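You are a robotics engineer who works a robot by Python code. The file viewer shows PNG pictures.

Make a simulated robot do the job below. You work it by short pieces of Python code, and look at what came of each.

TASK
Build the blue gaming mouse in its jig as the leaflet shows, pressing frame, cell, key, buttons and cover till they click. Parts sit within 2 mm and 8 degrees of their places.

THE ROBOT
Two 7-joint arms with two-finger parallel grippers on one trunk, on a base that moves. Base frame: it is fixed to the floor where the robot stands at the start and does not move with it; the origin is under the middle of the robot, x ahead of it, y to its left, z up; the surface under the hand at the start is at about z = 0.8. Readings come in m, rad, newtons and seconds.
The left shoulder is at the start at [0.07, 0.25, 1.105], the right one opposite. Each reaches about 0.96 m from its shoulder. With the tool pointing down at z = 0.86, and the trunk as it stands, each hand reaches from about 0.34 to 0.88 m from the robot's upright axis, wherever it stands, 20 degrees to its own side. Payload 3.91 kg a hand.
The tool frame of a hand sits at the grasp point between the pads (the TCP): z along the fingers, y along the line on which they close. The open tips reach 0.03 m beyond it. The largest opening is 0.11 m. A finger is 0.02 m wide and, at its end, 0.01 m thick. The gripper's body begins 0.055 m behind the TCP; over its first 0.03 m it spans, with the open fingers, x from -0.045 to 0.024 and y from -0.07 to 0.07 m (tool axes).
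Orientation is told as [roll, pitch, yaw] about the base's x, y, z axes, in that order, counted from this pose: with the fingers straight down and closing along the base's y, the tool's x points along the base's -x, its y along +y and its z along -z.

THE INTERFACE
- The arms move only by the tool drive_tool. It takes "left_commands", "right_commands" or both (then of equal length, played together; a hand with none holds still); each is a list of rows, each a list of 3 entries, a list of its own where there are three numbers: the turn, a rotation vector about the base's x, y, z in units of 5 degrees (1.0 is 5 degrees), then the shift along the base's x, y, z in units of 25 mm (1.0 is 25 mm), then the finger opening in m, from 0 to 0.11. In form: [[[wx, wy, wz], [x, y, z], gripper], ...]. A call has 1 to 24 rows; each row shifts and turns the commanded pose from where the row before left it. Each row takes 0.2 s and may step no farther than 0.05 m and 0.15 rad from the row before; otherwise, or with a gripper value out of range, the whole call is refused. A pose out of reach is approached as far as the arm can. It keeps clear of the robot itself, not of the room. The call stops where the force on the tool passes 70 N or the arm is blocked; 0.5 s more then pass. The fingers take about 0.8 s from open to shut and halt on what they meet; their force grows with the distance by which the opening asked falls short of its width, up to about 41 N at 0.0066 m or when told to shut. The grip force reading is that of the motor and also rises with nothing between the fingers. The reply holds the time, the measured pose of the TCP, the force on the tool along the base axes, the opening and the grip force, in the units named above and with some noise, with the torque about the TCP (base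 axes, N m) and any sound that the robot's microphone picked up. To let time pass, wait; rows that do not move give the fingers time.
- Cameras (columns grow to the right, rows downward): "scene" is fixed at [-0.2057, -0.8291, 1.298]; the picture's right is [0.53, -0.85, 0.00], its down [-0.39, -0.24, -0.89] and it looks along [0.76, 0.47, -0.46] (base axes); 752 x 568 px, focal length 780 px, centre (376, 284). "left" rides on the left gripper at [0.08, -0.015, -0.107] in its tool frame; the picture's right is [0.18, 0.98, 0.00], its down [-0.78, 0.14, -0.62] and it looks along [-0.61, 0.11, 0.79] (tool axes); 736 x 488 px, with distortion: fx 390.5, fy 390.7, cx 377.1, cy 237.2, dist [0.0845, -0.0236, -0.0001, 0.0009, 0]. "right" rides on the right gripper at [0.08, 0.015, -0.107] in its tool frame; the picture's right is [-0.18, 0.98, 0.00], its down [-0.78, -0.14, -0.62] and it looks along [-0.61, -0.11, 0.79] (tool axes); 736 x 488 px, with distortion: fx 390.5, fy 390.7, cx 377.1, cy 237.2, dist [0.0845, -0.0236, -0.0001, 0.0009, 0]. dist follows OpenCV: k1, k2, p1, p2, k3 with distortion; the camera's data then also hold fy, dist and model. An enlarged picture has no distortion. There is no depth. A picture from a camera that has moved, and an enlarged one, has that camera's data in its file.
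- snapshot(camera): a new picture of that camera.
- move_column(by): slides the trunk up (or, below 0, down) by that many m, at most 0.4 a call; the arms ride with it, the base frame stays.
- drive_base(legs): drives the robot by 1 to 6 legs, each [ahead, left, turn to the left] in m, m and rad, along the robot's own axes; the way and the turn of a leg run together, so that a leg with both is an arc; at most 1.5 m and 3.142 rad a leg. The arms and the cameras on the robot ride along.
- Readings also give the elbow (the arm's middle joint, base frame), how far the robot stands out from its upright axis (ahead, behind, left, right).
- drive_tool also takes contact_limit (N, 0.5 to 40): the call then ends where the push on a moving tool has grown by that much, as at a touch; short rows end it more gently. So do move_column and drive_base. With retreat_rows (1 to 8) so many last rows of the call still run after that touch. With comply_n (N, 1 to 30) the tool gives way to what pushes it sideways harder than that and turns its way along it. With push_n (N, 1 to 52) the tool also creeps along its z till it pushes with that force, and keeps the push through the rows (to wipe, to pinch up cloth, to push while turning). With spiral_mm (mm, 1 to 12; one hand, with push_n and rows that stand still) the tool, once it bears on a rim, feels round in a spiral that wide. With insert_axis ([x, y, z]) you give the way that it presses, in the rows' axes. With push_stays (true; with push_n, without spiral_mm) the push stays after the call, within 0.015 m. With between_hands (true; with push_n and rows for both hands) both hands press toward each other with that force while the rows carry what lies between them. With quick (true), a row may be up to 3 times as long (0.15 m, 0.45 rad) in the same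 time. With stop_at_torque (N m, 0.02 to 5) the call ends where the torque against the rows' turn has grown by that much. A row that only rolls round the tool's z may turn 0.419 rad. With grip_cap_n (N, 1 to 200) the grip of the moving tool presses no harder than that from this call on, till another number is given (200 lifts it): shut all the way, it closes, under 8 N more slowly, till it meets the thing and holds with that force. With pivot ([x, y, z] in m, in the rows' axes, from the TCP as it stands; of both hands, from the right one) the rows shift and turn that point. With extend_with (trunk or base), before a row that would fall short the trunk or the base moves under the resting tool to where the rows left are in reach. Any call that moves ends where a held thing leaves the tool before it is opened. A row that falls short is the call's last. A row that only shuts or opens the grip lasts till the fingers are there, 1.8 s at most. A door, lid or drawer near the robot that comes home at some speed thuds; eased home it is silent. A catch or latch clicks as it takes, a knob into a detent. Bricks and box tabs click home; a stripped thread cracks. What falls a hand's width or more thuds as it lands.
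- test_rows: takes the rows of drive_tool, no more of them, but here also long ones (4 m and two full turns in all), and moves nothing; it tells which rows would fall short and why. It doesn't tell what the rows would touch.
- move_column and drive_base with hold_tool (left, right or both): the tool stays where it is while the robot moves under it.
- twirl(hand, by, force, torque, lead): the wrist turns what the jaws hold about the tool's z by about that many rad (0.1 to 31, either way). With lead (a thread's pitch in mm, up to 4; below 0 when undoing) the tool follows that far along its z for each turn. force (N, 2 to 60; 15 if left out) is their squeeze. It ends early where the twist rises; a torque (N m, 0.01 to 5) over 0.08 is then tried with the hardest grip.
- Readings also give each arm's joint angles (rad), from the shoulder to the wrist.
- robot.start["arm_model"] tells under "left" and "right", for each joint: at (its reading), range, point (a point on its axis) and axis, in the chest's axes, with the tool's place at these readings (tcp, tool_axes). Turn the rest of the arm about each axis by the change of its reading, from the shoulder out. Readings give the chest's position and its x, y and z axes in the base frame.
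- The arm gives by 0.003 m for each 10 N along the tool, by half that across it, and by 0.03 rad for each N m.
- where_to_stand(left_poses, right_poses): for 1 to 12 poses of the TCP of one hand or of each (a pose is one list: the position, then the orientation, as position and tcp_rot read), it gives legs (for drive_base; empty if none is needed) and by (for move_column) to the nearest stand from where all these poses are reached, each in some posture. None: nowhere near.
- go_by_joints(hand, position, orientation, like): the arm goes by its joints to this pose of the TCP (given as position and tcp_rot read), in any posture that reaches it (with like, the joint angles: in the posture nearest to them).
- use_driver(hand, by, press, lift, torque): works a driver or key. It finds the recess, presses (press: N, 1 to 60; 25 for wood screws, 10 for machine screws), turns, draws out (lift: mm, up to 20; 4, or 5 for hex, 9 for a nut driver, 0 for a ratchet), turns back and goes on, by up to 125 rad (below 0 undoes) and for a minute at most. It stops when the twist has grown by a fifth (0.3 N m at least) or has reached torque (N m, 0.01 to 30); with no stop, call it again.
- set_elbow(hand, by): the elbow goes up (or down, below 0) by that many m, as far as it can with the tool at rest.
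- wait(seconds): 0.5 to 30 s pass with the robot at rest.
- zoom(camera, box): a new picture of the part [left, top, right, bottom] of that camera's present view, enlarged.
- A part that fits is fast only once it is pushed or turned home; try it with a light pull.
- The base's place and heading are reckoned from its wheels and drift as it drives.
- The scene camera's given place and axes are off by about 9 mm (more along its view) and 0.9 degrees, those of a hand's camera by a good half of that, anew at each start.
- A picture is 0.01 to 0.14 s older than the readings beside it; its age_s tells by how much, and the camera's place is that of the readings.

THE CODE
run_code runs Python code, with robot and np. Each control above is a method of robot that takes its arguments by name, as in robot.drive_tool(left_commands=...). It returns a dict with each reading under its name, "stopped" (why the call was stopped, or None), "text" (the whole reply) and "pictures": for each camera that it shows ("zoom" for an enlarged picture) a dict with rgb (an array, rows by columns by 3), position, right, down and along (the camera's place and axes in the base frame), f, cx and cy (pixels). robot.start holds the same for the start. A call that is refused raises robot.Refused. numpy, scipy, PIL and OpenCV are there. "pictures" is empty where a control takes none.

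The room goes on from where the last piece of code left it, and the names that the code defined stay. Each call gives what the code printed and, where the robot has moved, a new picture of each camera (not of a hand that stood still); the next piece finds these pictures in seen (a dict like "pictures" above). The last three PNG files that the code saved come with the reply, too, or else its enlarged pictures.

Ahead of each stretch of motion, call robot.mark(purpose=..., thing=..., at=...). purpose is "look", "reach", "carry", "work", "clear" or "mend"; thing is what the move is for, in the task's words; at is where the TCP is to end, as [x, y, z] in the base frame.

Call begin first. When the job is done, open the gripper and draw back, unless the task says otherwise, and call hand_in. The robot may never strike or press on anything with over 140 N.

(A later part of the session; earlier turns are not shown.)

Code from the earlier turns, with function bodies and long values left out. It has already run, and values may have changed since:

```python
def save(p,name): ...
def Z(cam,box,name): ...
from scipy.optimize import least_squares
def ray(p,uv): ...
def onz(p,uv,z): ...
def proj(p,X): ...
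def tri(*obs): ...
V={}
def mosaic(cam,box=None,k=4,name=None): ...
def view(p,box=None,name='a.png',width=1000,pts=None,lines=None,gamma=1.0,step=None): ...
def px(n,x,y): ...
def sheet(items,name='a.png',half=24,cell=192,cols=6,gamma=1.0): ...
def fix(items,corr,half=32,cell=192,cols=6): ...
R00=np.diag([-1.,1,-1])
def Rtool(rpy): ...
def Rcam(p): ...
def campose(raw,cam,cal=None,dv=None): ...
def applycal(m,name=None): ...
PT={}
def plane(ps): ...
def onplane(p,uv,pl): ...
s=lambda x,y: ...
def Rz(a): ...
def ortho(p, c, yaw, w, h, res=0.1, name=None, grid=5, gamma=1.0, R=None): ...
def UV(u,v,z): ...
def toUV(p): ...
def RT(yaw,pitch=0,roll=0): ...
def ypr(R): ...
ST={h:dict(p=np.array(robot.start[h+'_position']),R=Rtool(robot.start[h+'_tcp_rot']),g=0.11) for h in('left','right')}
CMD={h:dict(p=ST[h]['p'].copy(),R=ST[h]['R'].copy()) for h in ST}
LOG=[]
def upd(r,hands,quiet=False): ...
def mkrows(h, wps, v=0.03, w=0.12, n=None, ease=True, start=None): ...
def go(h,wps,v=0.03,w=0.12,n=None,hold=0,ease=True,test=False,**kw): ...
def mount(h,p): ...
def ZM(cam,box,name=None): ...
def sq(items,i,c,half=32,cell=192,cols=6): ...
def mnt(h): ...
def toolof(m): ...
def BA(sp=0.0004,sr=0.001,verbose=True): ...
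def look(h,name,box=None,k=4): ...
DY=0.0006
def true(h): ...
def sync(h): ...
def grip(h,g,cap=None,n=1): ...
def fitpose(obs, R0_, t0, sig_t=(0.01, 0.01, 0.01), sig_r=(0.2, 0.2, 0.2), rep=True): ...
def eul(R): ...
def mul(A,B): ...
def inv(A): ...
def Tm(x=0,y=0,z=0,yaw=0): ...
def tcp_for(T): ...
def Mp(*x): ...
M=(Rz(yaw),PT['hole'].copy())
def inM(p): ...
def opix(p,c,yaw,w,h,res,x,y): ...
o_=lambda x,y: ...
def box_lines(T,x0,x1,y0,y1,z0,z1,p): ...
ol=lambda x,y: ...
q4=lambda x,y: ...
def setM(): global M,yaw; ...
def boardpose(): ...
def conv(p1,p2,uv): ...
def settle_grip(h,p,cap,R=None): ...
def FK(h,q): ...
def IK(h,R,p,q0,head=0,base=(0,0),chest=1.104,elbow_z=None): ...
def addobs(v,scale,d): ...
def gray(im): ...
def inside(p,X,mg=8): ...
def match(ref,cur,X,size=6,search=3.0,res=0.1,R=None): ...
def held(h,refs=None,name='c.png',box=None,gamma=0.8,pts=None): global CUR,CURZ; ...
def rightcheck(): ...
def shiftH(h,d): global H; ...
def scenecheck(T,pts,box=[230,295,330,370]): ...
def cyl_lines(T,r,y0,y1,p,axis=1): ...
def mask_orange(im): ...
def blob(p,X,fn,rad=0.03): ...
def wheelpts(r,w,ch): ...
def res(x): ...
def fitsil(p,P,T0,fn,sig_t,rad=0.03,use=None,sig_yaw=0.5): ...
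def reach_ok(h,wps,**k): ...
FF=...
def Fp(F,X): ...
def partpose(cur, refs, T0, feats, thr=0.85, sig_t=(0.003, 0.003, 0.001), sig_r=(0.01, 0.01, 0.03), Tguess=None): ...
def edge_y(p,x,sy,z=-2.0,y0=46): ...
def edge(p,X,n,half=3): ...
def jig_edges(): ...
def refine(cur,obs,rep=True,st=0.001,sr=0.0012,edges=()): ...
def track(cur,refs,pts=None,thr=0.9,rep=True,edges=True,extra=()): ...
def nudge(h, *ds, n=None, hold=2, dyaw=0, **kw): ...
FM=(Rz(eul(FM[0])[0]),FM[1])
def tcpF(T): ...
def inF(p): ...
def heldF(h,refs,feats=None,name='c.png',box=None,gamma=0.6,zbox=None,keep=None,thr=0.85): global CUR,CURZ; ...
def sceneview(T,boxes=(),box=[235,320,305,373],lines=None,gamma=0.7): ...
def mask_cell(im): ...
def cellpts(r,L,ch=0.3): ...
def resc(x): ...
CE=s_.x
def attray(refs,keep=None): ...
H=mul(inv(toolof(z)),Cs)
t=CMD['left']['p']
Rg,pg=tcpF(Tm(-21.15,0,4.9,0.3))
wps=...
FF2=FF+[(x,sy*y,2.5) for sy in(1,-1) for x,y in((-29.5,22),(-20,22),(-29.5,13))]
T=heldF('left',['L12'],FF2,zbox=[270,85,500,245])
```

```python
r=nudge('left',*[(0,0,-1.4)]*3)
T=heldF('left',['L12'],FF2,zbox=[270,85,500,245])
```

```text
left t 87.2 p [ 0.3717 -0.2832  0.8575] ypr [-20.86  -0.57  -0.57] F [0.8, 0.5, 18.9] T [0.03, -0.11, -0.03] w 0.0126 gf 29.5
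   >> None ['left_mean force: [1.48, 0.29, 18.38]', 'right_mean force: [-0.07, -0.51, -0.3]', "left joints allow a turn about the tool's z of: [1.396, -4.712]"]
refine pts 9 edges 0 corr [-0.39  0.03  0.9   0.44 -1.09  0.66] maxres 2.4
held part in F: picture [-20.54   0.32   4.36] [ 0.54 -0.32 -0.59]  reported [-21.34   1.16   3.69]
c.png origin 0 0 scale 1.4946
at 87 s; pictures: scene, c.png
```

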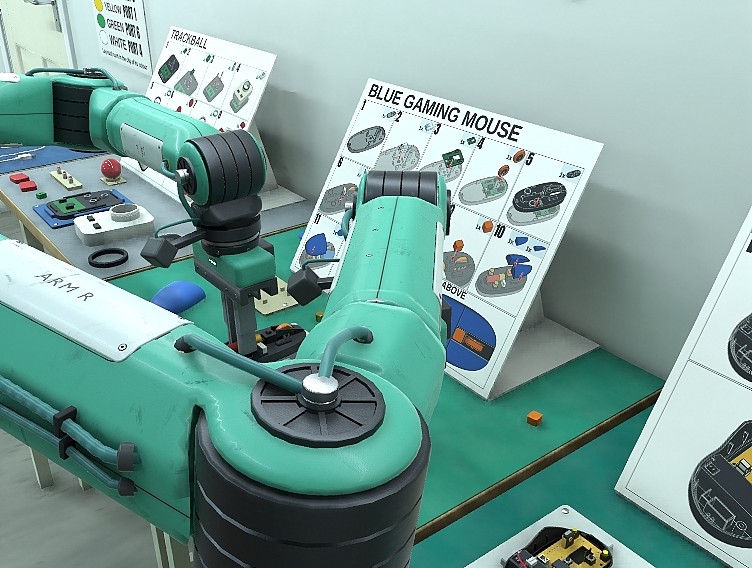

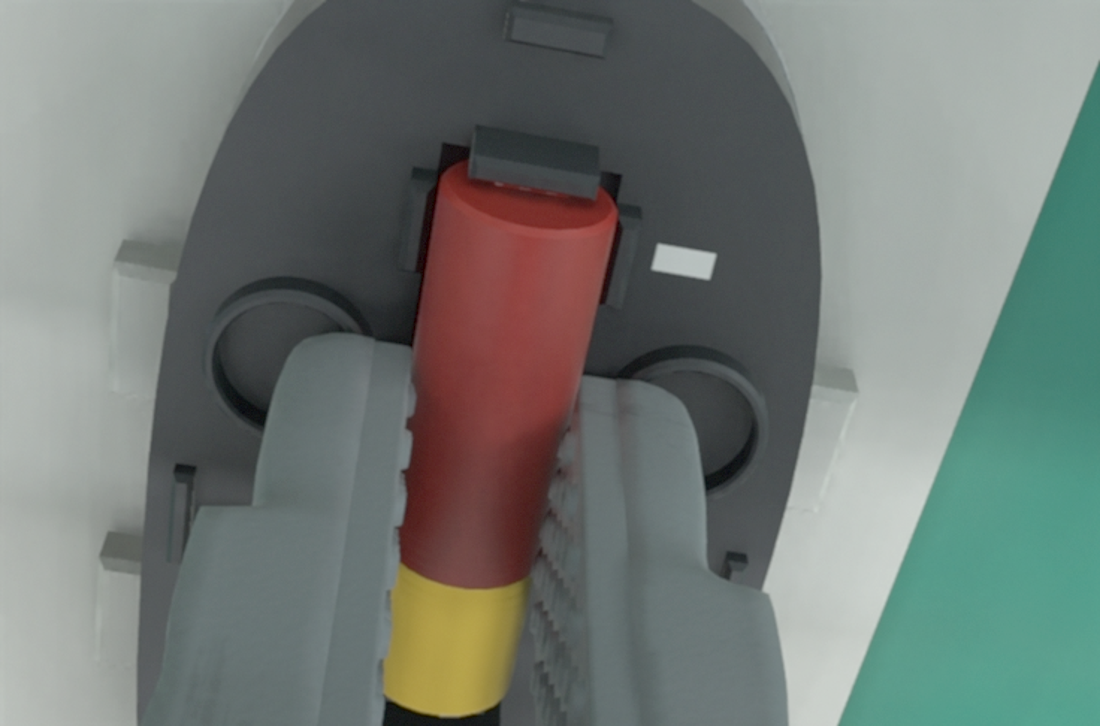

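```python
def rowsM(*rs): return [[[0,0,0],(M[0]@np.array(d)/25).tolist(),g] for d,g in rs]
robot.mark(purpose='work',thing='cell',at=Fp(FM,(-21,0,41.7)).tolist())
r=robot.drive_tool(left_commands=rowsM(((0,0,8),0.0),((0,0,0),0.018),((-0.8,0,6),0.018),((-0.6,0,4.5),0.018),((0,0,0),0.0)));ST['left']['g']=0.0;upd(r,['left'])
Hcell=H;H=(R00.copy(),np.array([0,0,0.03]))
T=heldF('left',['L12'],FF2,zbox=[270,85,500,245])
b=sceneview(Tm(-21.15,0,4.7),lines=lambda T0,b:cyl_lines(T0,CE[4],-CE[5]/2,CE[5]/2,b,0),box=[220,310,300,370])
```

```text
left t 88.8 p [ 0.3687 -0.2813  0.8665] ypr [-20.91  -0.52  -0.29] F [0.3, 1.0, -0.1] T [0.01, 0.01, 0.01] w 0.0007 gf 0.0
   >> None ["left joints allow a turn about the tool's z of: [1.396, -4.712]"]
refine pts 8 edges 0 corr [ 0.19 -0.11 -0.63  0.28  0.45  0.53] maxres 6.0
held part in F: picture [-21.21   0.47  13.6 ] [ 0.05 -0.49 -0.39]  reported [-21.31  -0.02  13.07]
c.png origin 0 0 scale 1.4946
b.png origin 0 0 scale 1.4628
at 89 s; pictures: scene, left, c.png, b.png
```

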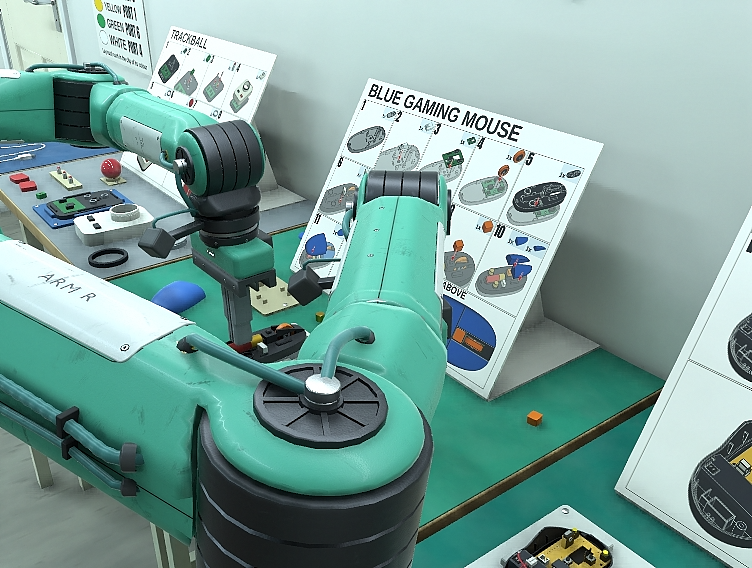

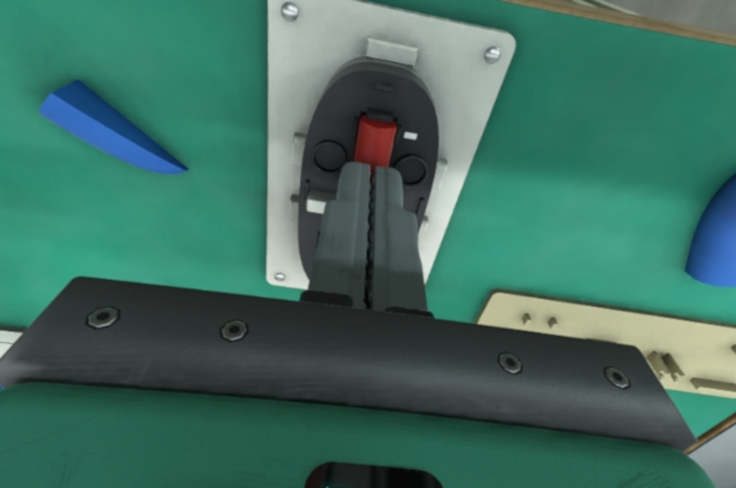

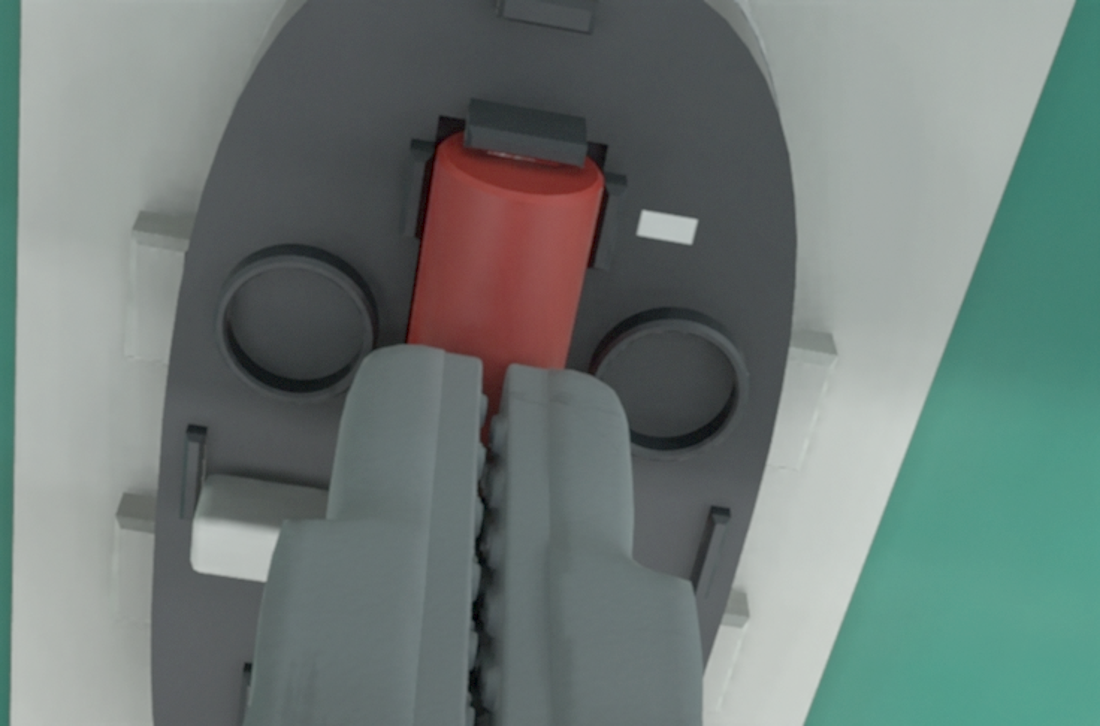

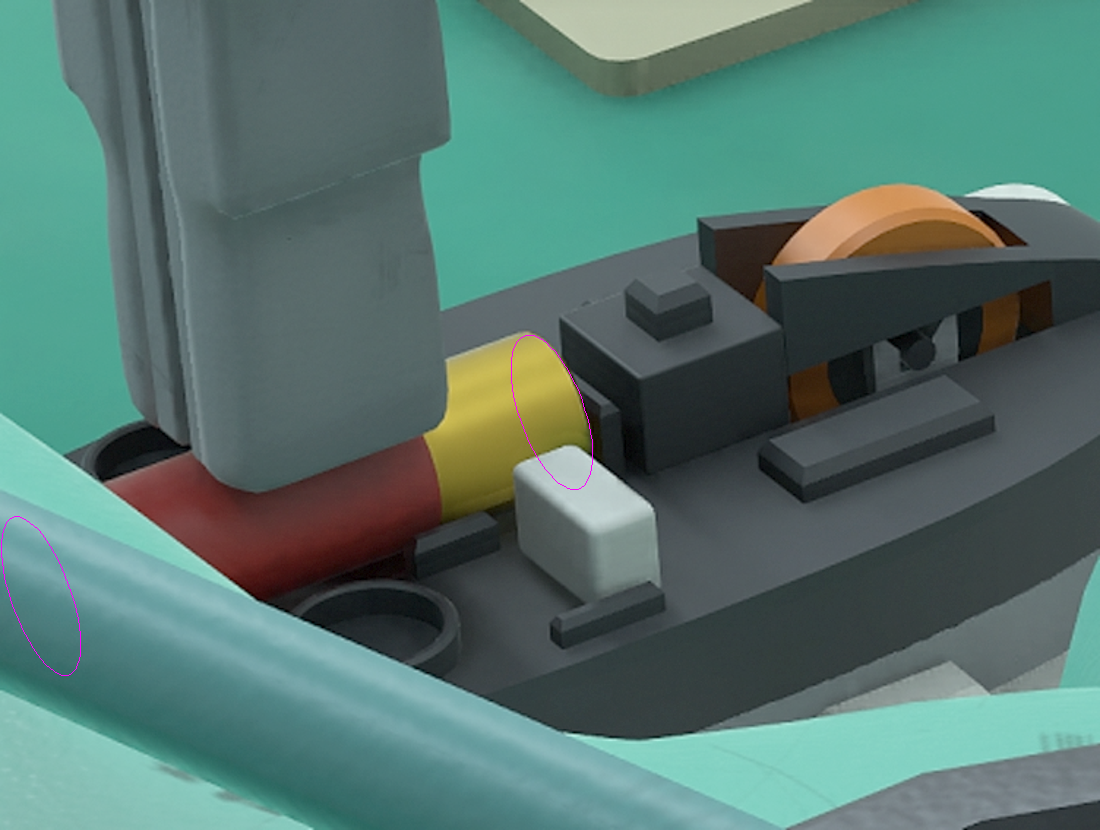

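```python
r=nudge('left',(0,-0.3,-1.7),*[(0,0,-1.8)]*5)
T=heldF('left',['L12'],FF2,zbox=[270,85,500,245])
```

```text
left t 90.5 p [ 0.3689 -0.2829  0.8625] ypr [-20.8   -0.74  -0.52] F [1.2, 0.9, 19.0] T [0.01, -0.04, 0.05] w 0.0007 gf 0.0
   >> None ['left_mean force: [1.42, 0.0, 18.74]', 'right_mean force: [-0.11, -0.22, 0.09]', "left joints allow a turn about the tool's z of: [1.396, -4.712]", 'heard: snap']
refine pts 7 edges 0 corr [-0.1  -0.1  -0.9   0.31 -1.02  0.56] maxres 0.8
held part in F: picture [-21.62   0.08  10.13] [ 0.12 -0.7  -0.46]  reported [-22.3    1.01   9.56]
c.png origin 0 0 scale 1.4946
at 91 s; pictures: scene, left, c.png
```

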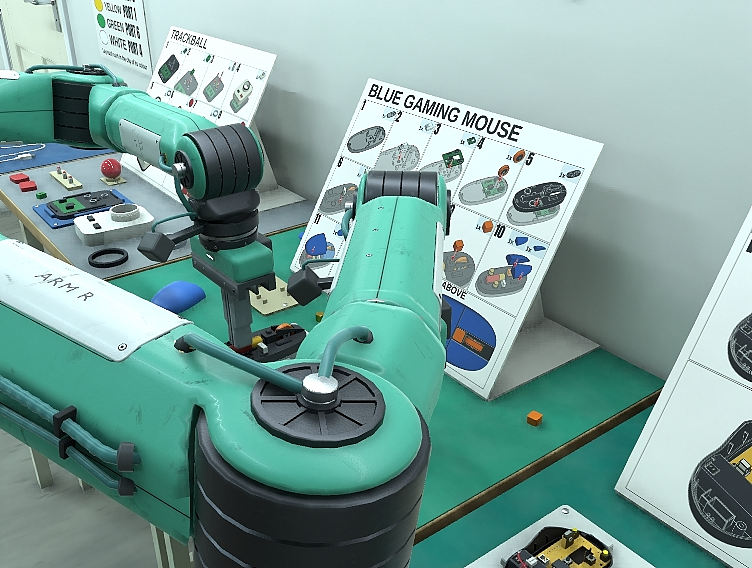

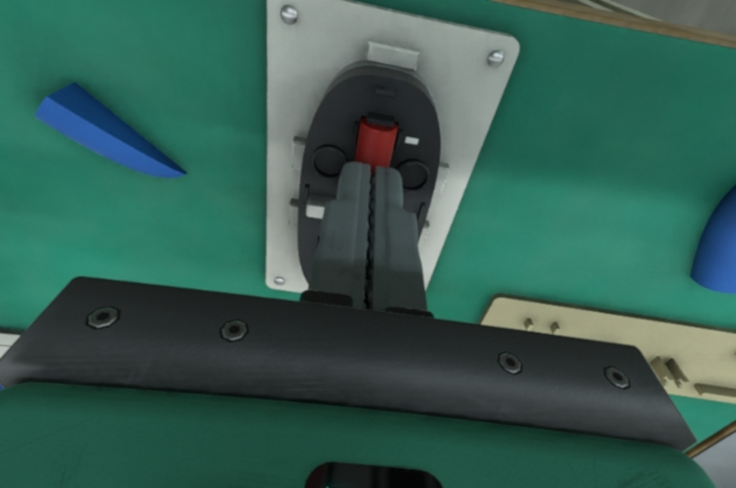

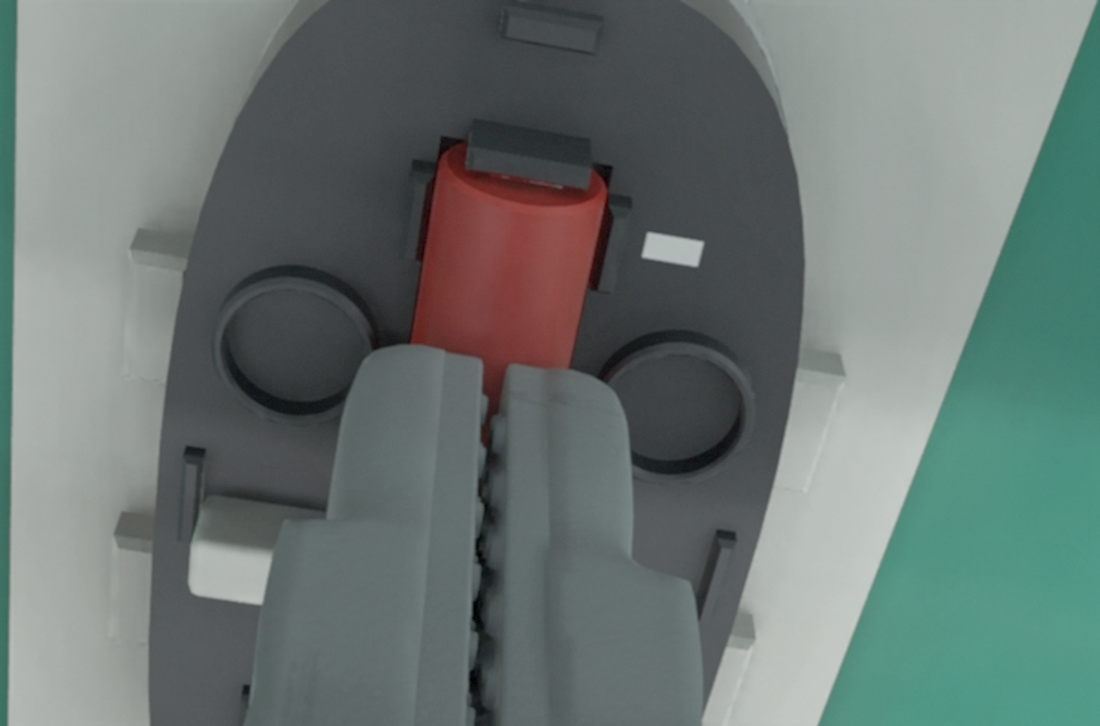

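```python
w2,e=tri((V['L7'],np.array((46,299))/.5382),(V['S6'],np.array((1250,103))/1.7287));print(w2,e,toUV(w2),PT['w1'])
ortho(V['L7'],w2,0,30,30,0.05,'a.png',grid=2)
YW=30;G=w2+Rz(YW)@[0.003,0,0.03-0.0052]
R,t=sync('left');t=t-[0,0,0.007];CMD['left']['p']=t
wps=[(t+[0,0,0.016],None,None,0.014),(t+UV(0.03,0.012,0.024),RT(-10),0.012,0.025),(G+UV(-0.015,0,0.03),RT(YW),0.024),(G+[0,0,0.012],None,None,0.015),(G+[0,0,0.0003],None,None,0.008)]
reach_ok('left',wps)
robot.mark(purpose='reach',thing='weight',at=G.tolist())
r=go('left',wps,v=0.035,w=0.13,hold=2)
def mask_gold(im):
    im=im.astype(float);return (im[...,0]>1.6*im[...,2])&(im[...,0]>1.0*im[...,1])&(im[...,0]>40)
def disc(r): a=np.linspace(0,2*np.pi,90);return np.stack([r*np.cos(a),r*np.sin(a),0*a],1)
z=ZM('left',[300,125,450,225],'c.png');R,t=toolof(z);CMD['left']=dict(p=t,R=R);print('rep err',Rz(YW).T@(t-G)*1000,'reading',Rz(YW).T@(ST['left']['p']-G)*1000)
b=ZM('scene',[290,290,350,335]);view(b,None,'b.png',1100,pts=proj(b,[t+R@[sx*0.0096,sy*(LOG[-1]['left_gripper_width']/2+DY),0.03] for sy in(1,-1) for sx in(1,-1)]))
```

```text
[ 0.5108 -0.2942  0.8095] [0.24, 0.24] [ 0.5823 -0.0916  0.8095] [ 0.4554 -0.4253  0.8099]
left t 93.6 p [ 0.5136 -0.2947  0.8335] ypr [29.56  0.4   0.52] F [-1.3, 0.0, -0.3] T [-0.03, 0.03, -0.01] w 0.0249 gf 0.1
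   >> None ['left_mean force: [-0.09, -0.06, -0.36]', 'right_mean force: [-0.14, 0.02, 0.39]', "left joints allow a turn about the tool's z of: [1.92, -4.189]"]
rep err [-1.3528 -1.5504  0.1942] reading [-0.839  -1.8537 -0.8398]
b.png origin 0 0 scale 1.4628
at 94 s; pictures: scene, left, a.png, c.png, b.png
```

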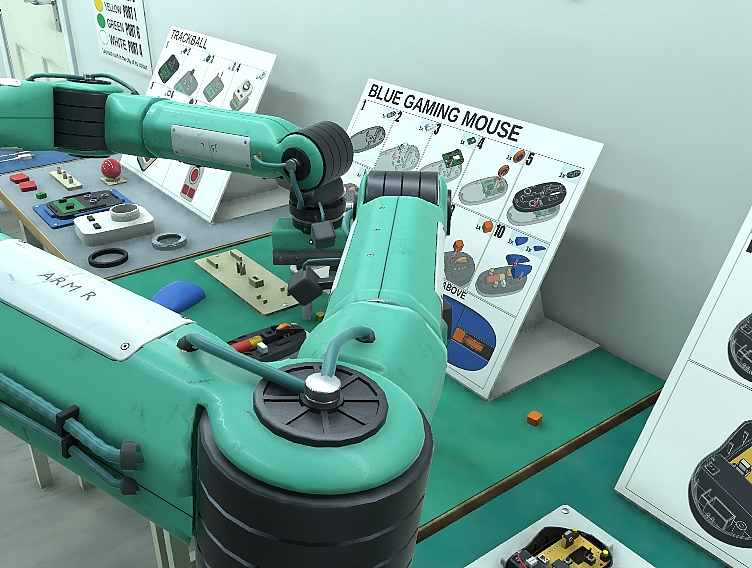

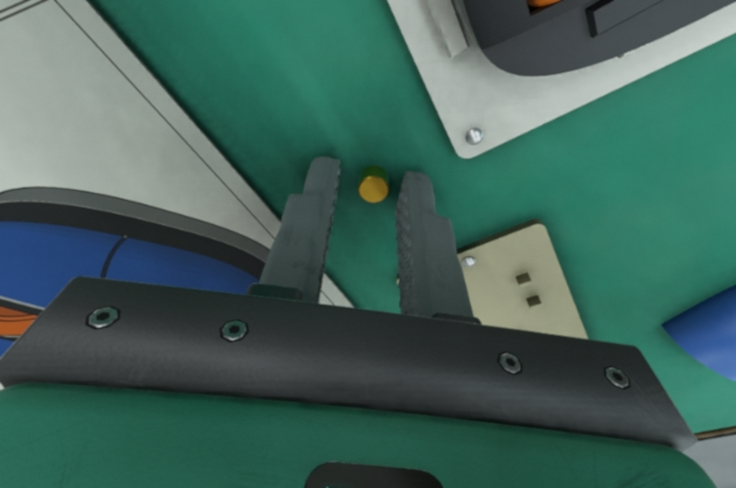

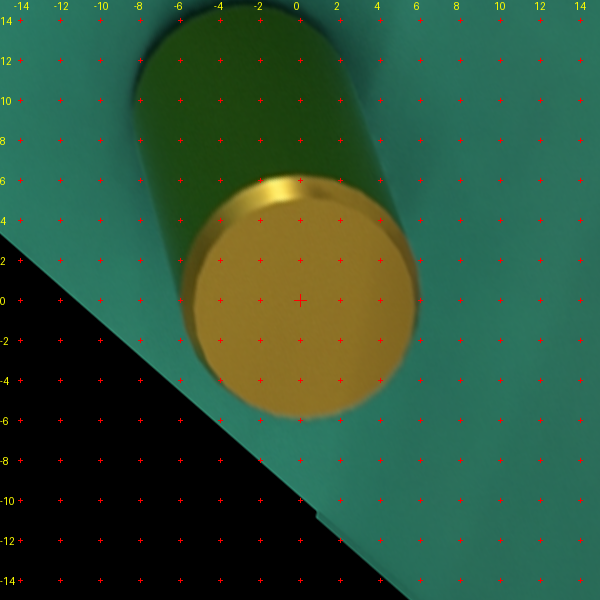

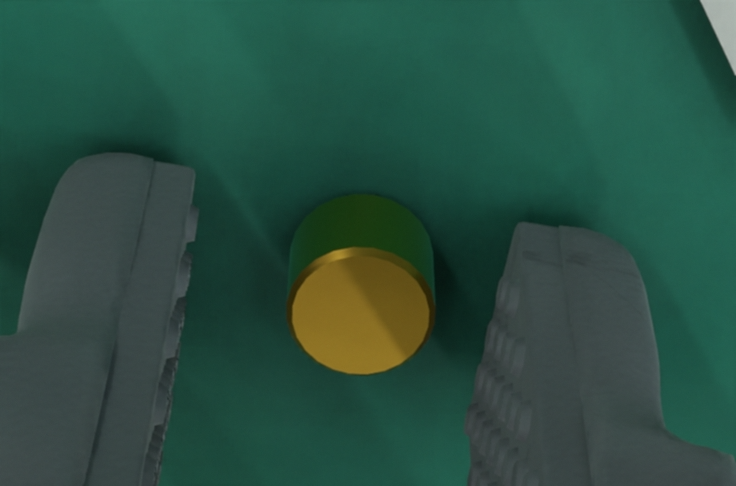

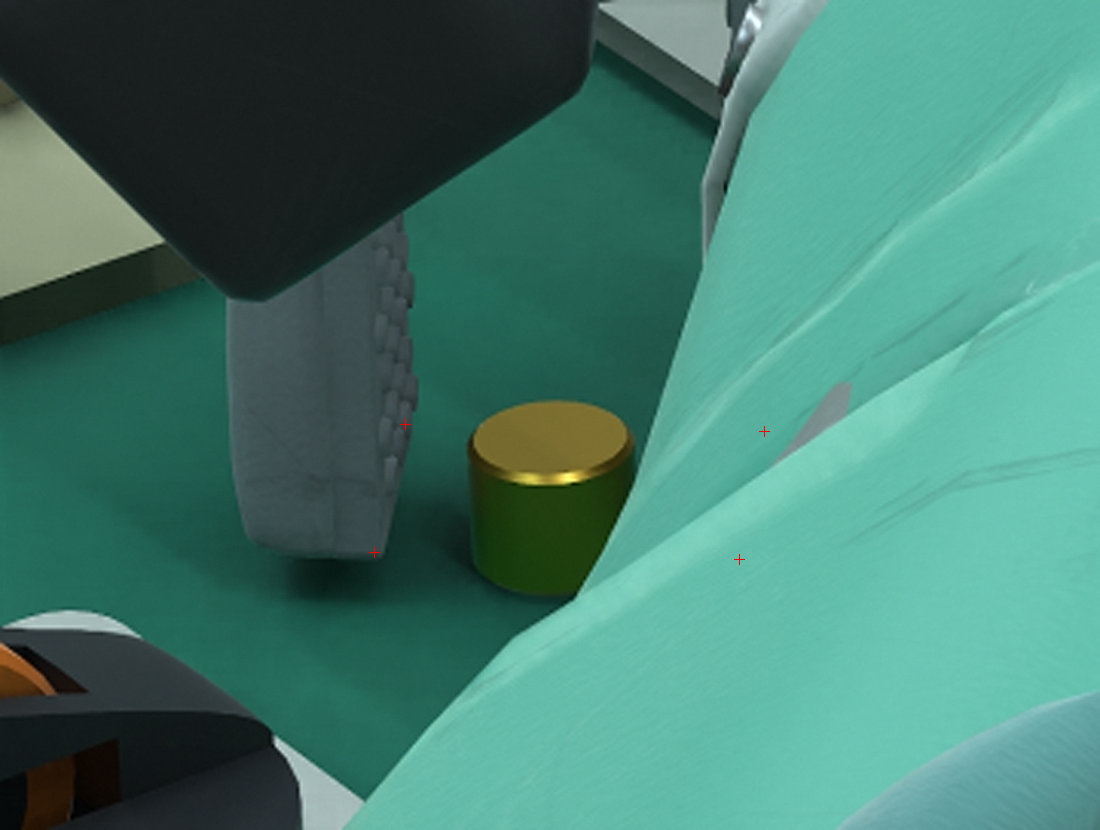

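```python
wv=onz(z,(361,315),0.8099);print(R.T@(wv-t)*1000)
G=wv+Rz(YW)@[0.003,0,0.03-0.0053]
settle_grip('left',G,12)
z=ZM('left',[300,125,450,225],'c.png');R,t=toolof(z)
b=ZM('scene',[290,290,350,335]);view(b,None,'b.png',1100,pts=proj(b,[t+R@[sx*0.0096,sy*(LOG[-1]['left_gripper_width']/2+DY),0.03] for sy in(1,-1) for sx in(1,-1)]))
a=ZM('left',[300,0,736,290]);track(a,['L10'],[PT['jigscrFL'],PT['trayscrR']],thr=0.6);print(toolof(a)[1],t)
```

```text
[ 1.8992  1.7405 24.6597]
left t 95.5 p [ 0.5132 -0.2934  0.833 ] ypr [29.97  0.4   0.4 ] F [0.3, 0.6, 0.3] T [-0.02, 0.01, -0.01] w 0.011 gf 18.3
   >> None ["left joints allow a turn about the tool's z of: [1.92, -4.189]"]
err (tool-ish axes) [-0.4407  0.6    -1.0888] [29.9755  0.3108  0.5607]
b.png origin 0 0 scale 1.4628
refine pts 1 edges 17 corr [-0.42 -0.09 -0.63  1.05 -0.37 -1.2 ] maxres 2.0
[ 0.5133 -0.2927  0.8323] [ 0.5122 -0.2922  0.8335]
at 96 s; pictures: scene, left, c.png, b.png
```

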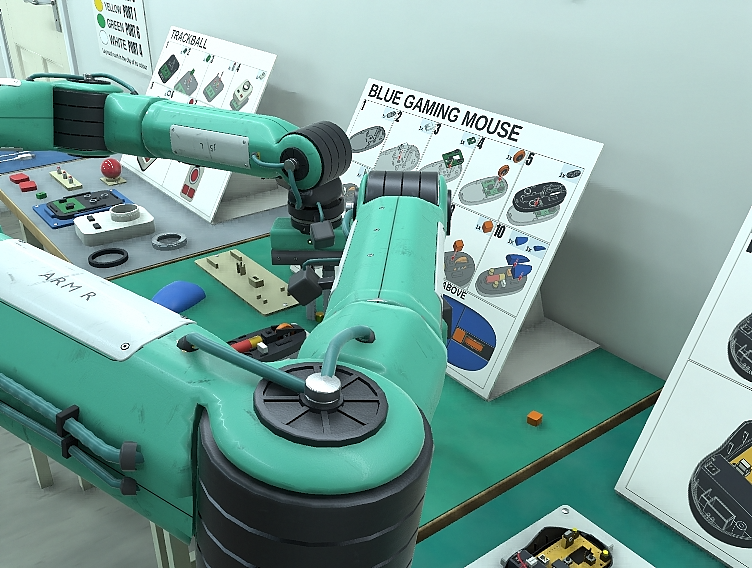

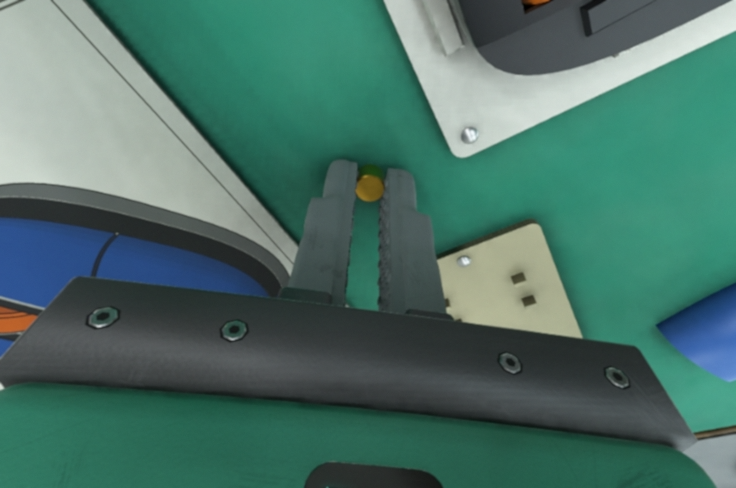

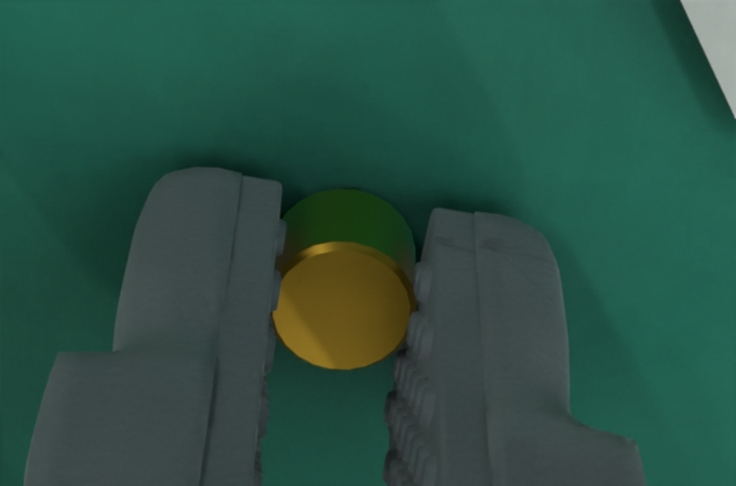

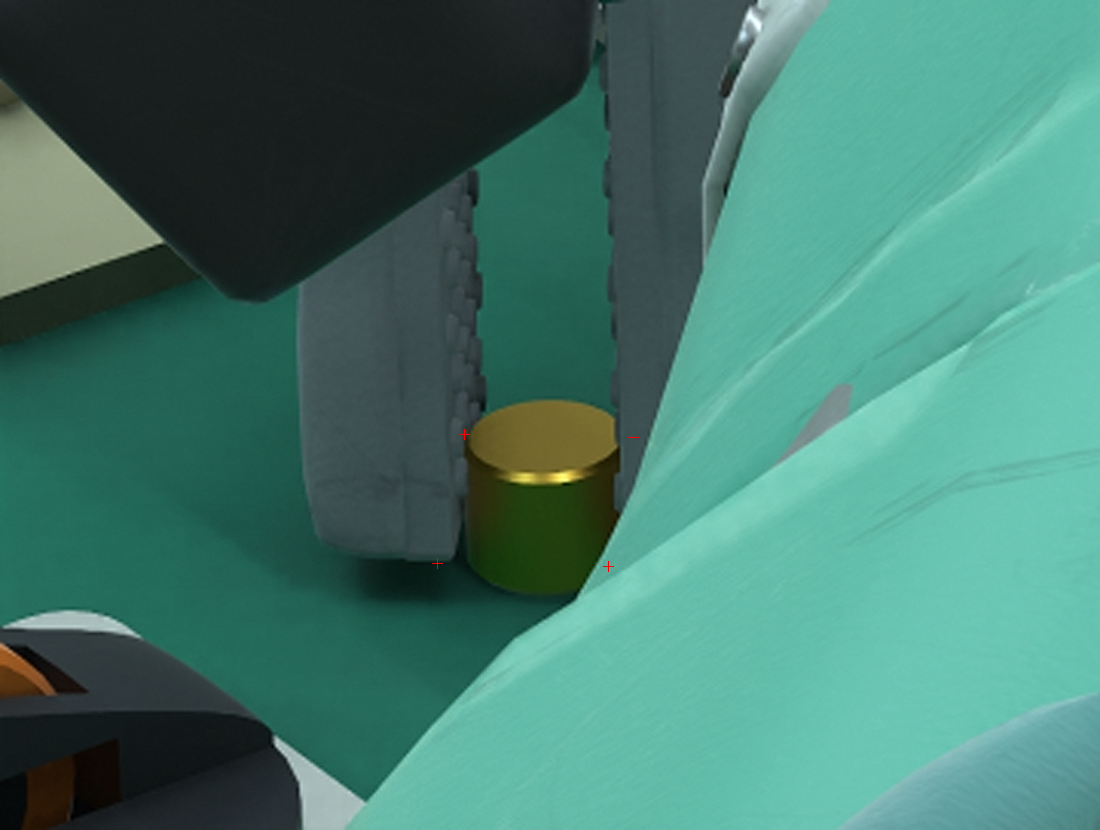

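```python
o,d=ray(z,(341,309))
f_=lambda s_:(proj(b,o+d*s_[0])[0]-proj(b,t+R@[0.0096,0.0061,0.03])[0])-np.array([97,-125])/1.4628
s_=least_squares(f_,[0.15]);X=R.T@(o+d*s_.x[0]-t);print(X*1000,s_.fun)
H=(R00.copy(),X+[0,0,0.0098])
R,t=toolof(a);t=t+[0,0,0.0008];CMD['left']=dict(p=t,R=R)
Rg,pg=tcpF(Tm(-24.8,17.6,0,90));print(pg,ypr(Rg))
wps=[(t+[0,0,0.012],None,None,0.012),(t+UV(-0.02,0,0.044),RT(38),None,0.022),(pg+UV(0.022,0.004,0.02),Rg,None),(pg+[0,0,0.013],None,None,0.016),(pg+[0,0,0.005],None,None,0.007)]
reach_ok('left',wps+[(pg,None,None)])
robot.mark(purpose='carry',thing='weight',at=pg.tolist())
r=go('left',wps,v=0.035,w=0.13,hold=2)
FF3=[(1.9,14,0),(-39.5,14.2,0),(-57,0,2),(-6.5,26,2),(-6.5,-26,2),(-11,-26,2),(-11,26,2),(17.5,18,2.5),(17.5,-18,2.5),(35,-18,2.5),(-29.5,-22,2.7),(-20,-22,2.7),(-29.5,-13,2.7),(-20,-13,2.7)]
T=heldF('left',['L9','R10'],FF3,keep='L13',thr=0.7)
a=ZM('left',[100,0,650,365]);track(a,[],[]);print('by jig edges',mul(inv(FM),mul(toolof(a),H))[1]*1000)
ortho(a,FM[1],0,140,80,0.1,'a.png',gamma=0.6,R=FM[0])
b=sceneview(T,lines=lambda T0,b:cyl_lines(T0,6,0,9.3,b,2),box=[215,315,285,368])
```

```text
[ 2.923  -0.0296 23.3982] [-3.2915  0.1007]
[ 0.375  -0.2624  0.8572] [69.08  0.    0.  ]
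left t 98.2 p [ 0.3745 -0.2622  0.8634] ypr [68.7   0.23 -0.17] F [-1.3, 0.2, 1.0] T [0.01, -0.02, 0.01] w 0.011 gf 17.9
   >> None ['left_mean force: [0.21, -0.06, -0.33]', 'right_mean force: [0.34, -0.09, -0.06]', "left joints allow a turn about the tool's z of: [2.967, -3.142]"]
refine pts 3 edges 0 corr [ 0.22  0.27 -3.03  0.82 -1.25 -0.42] maxres 3.4
held part in F: picture [-24.04  17.41   6.5 ] [89.44  0.23 -0.22]  reported [-25.45  18.23   6.91]
c.png origin 0 0 scale 1.4946
refine pts 0 edges 28 corr [-0.2  -0.13  0.89  0.19 -1.64 -0.29] maxres 0.5
by jig edges [-24.7257  16.7398   6.6111]
b.png origin 0 0 scale 1.4628
at 98 s; pictures: scene, left, c.png, a.png, b.png
```

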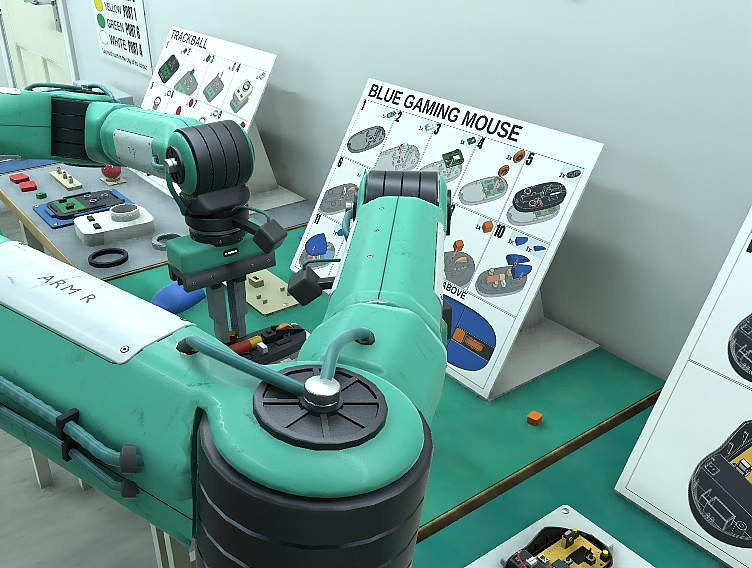

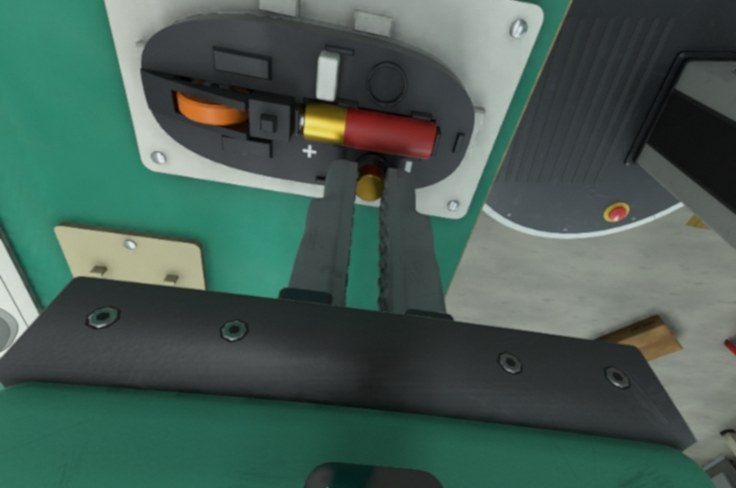

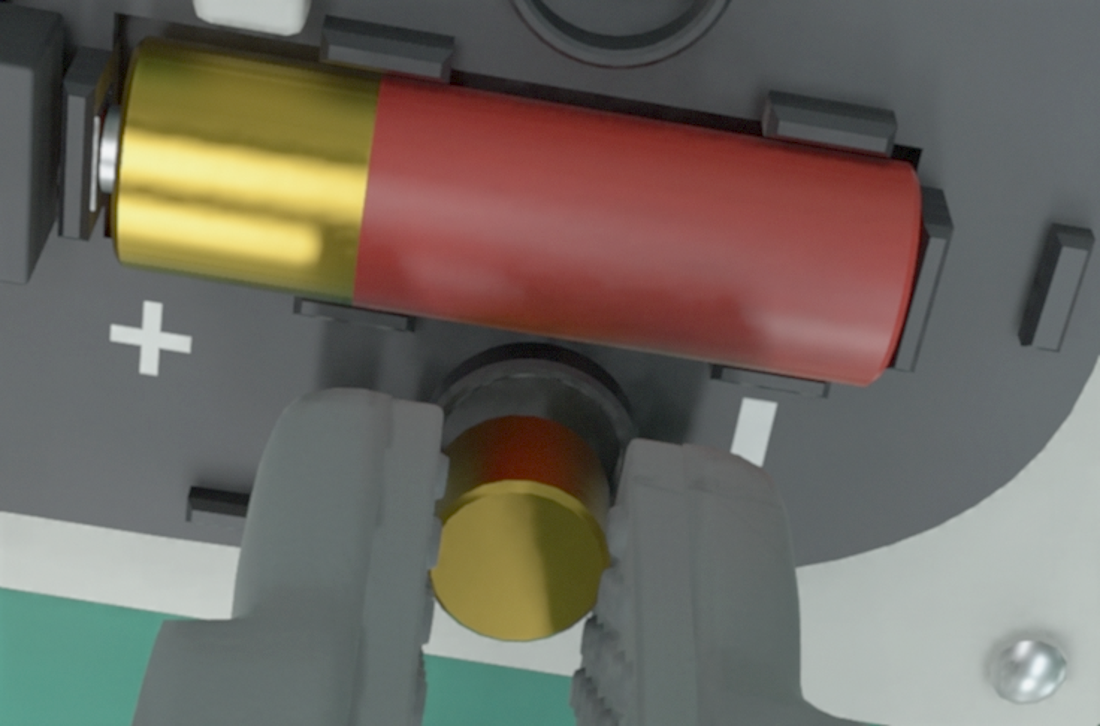

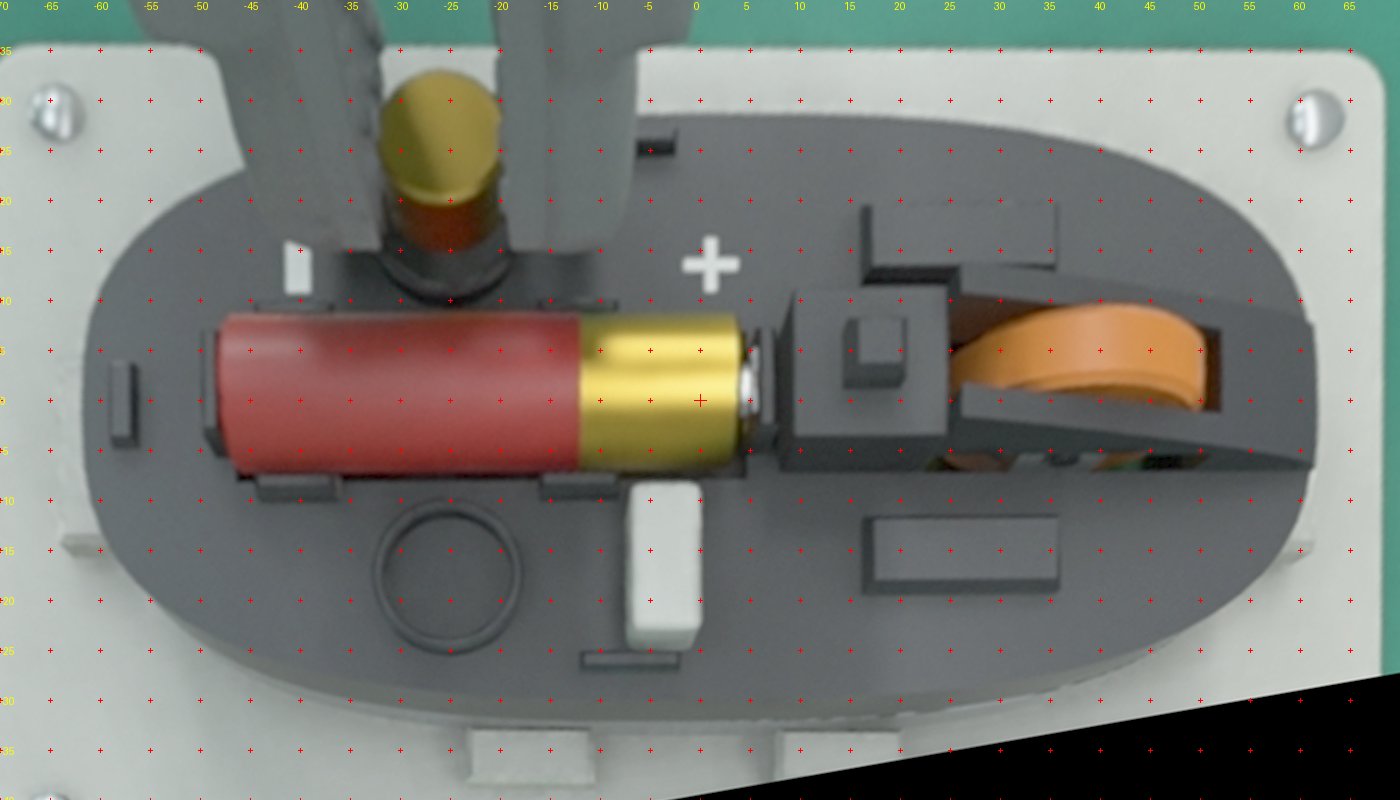

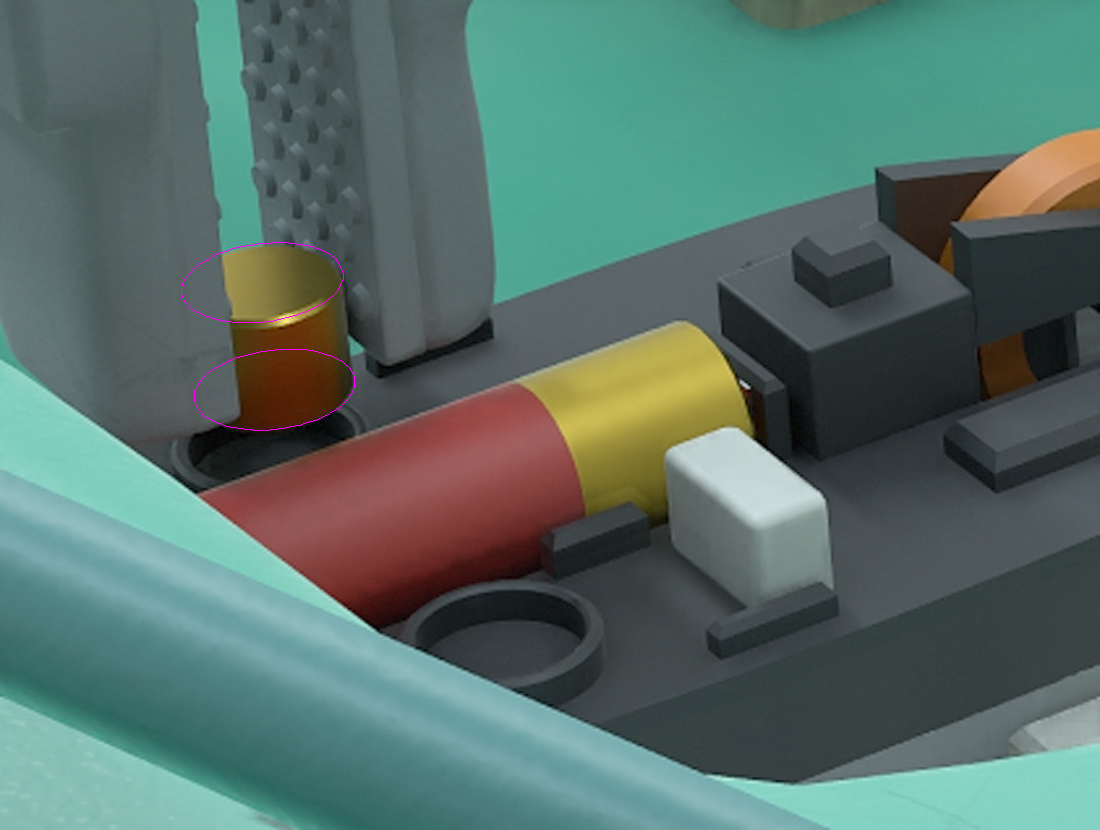

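```python
r=nudge('left',(-0.55,0.35,-1.5),(0,0,-1.5),(0,0,-1.2),(0,0,-1.3),(0,0,-1.3),contact_limit=4)
T=heldF('left',['L13'],FF3)
b=sceneview(T,lines=lambda T0,b:cyl_lines(T0,6,0,9.3,b,2),box=[215,315,285,368])
```

```text
left t 99.8 p [ 0.374  -0.2613  0.856 ] ypr [68.7   0.29 -0.29] F [0.4, -1.3, -0.3] T [-0.06, 0.01, 0.02] w 0.011 gf 18.3
   >> None ['left_mean force: [0.59, -1.13, 0.55]', 'right_mean force: [-0.29, 0.03, 0.02]', "left joints allow a turn about the tool's z of: [2.967, -3.142]"]
refine pts 11 edges 0 corr [ 0.16  0.22 -1.61  1.41  0.64 -0.69] maxres 0.6
held part in F: picture [-24.8   17.51  -0.08] [89.54  0.24 -0.26]  reported [-25.98  16.39   0.6 ]
c.png origin 0 0 scale 1.4946
b.png origin 0 0 scale 1.4628
at 100 s; pictures: scene, left, c.png, b.png
```

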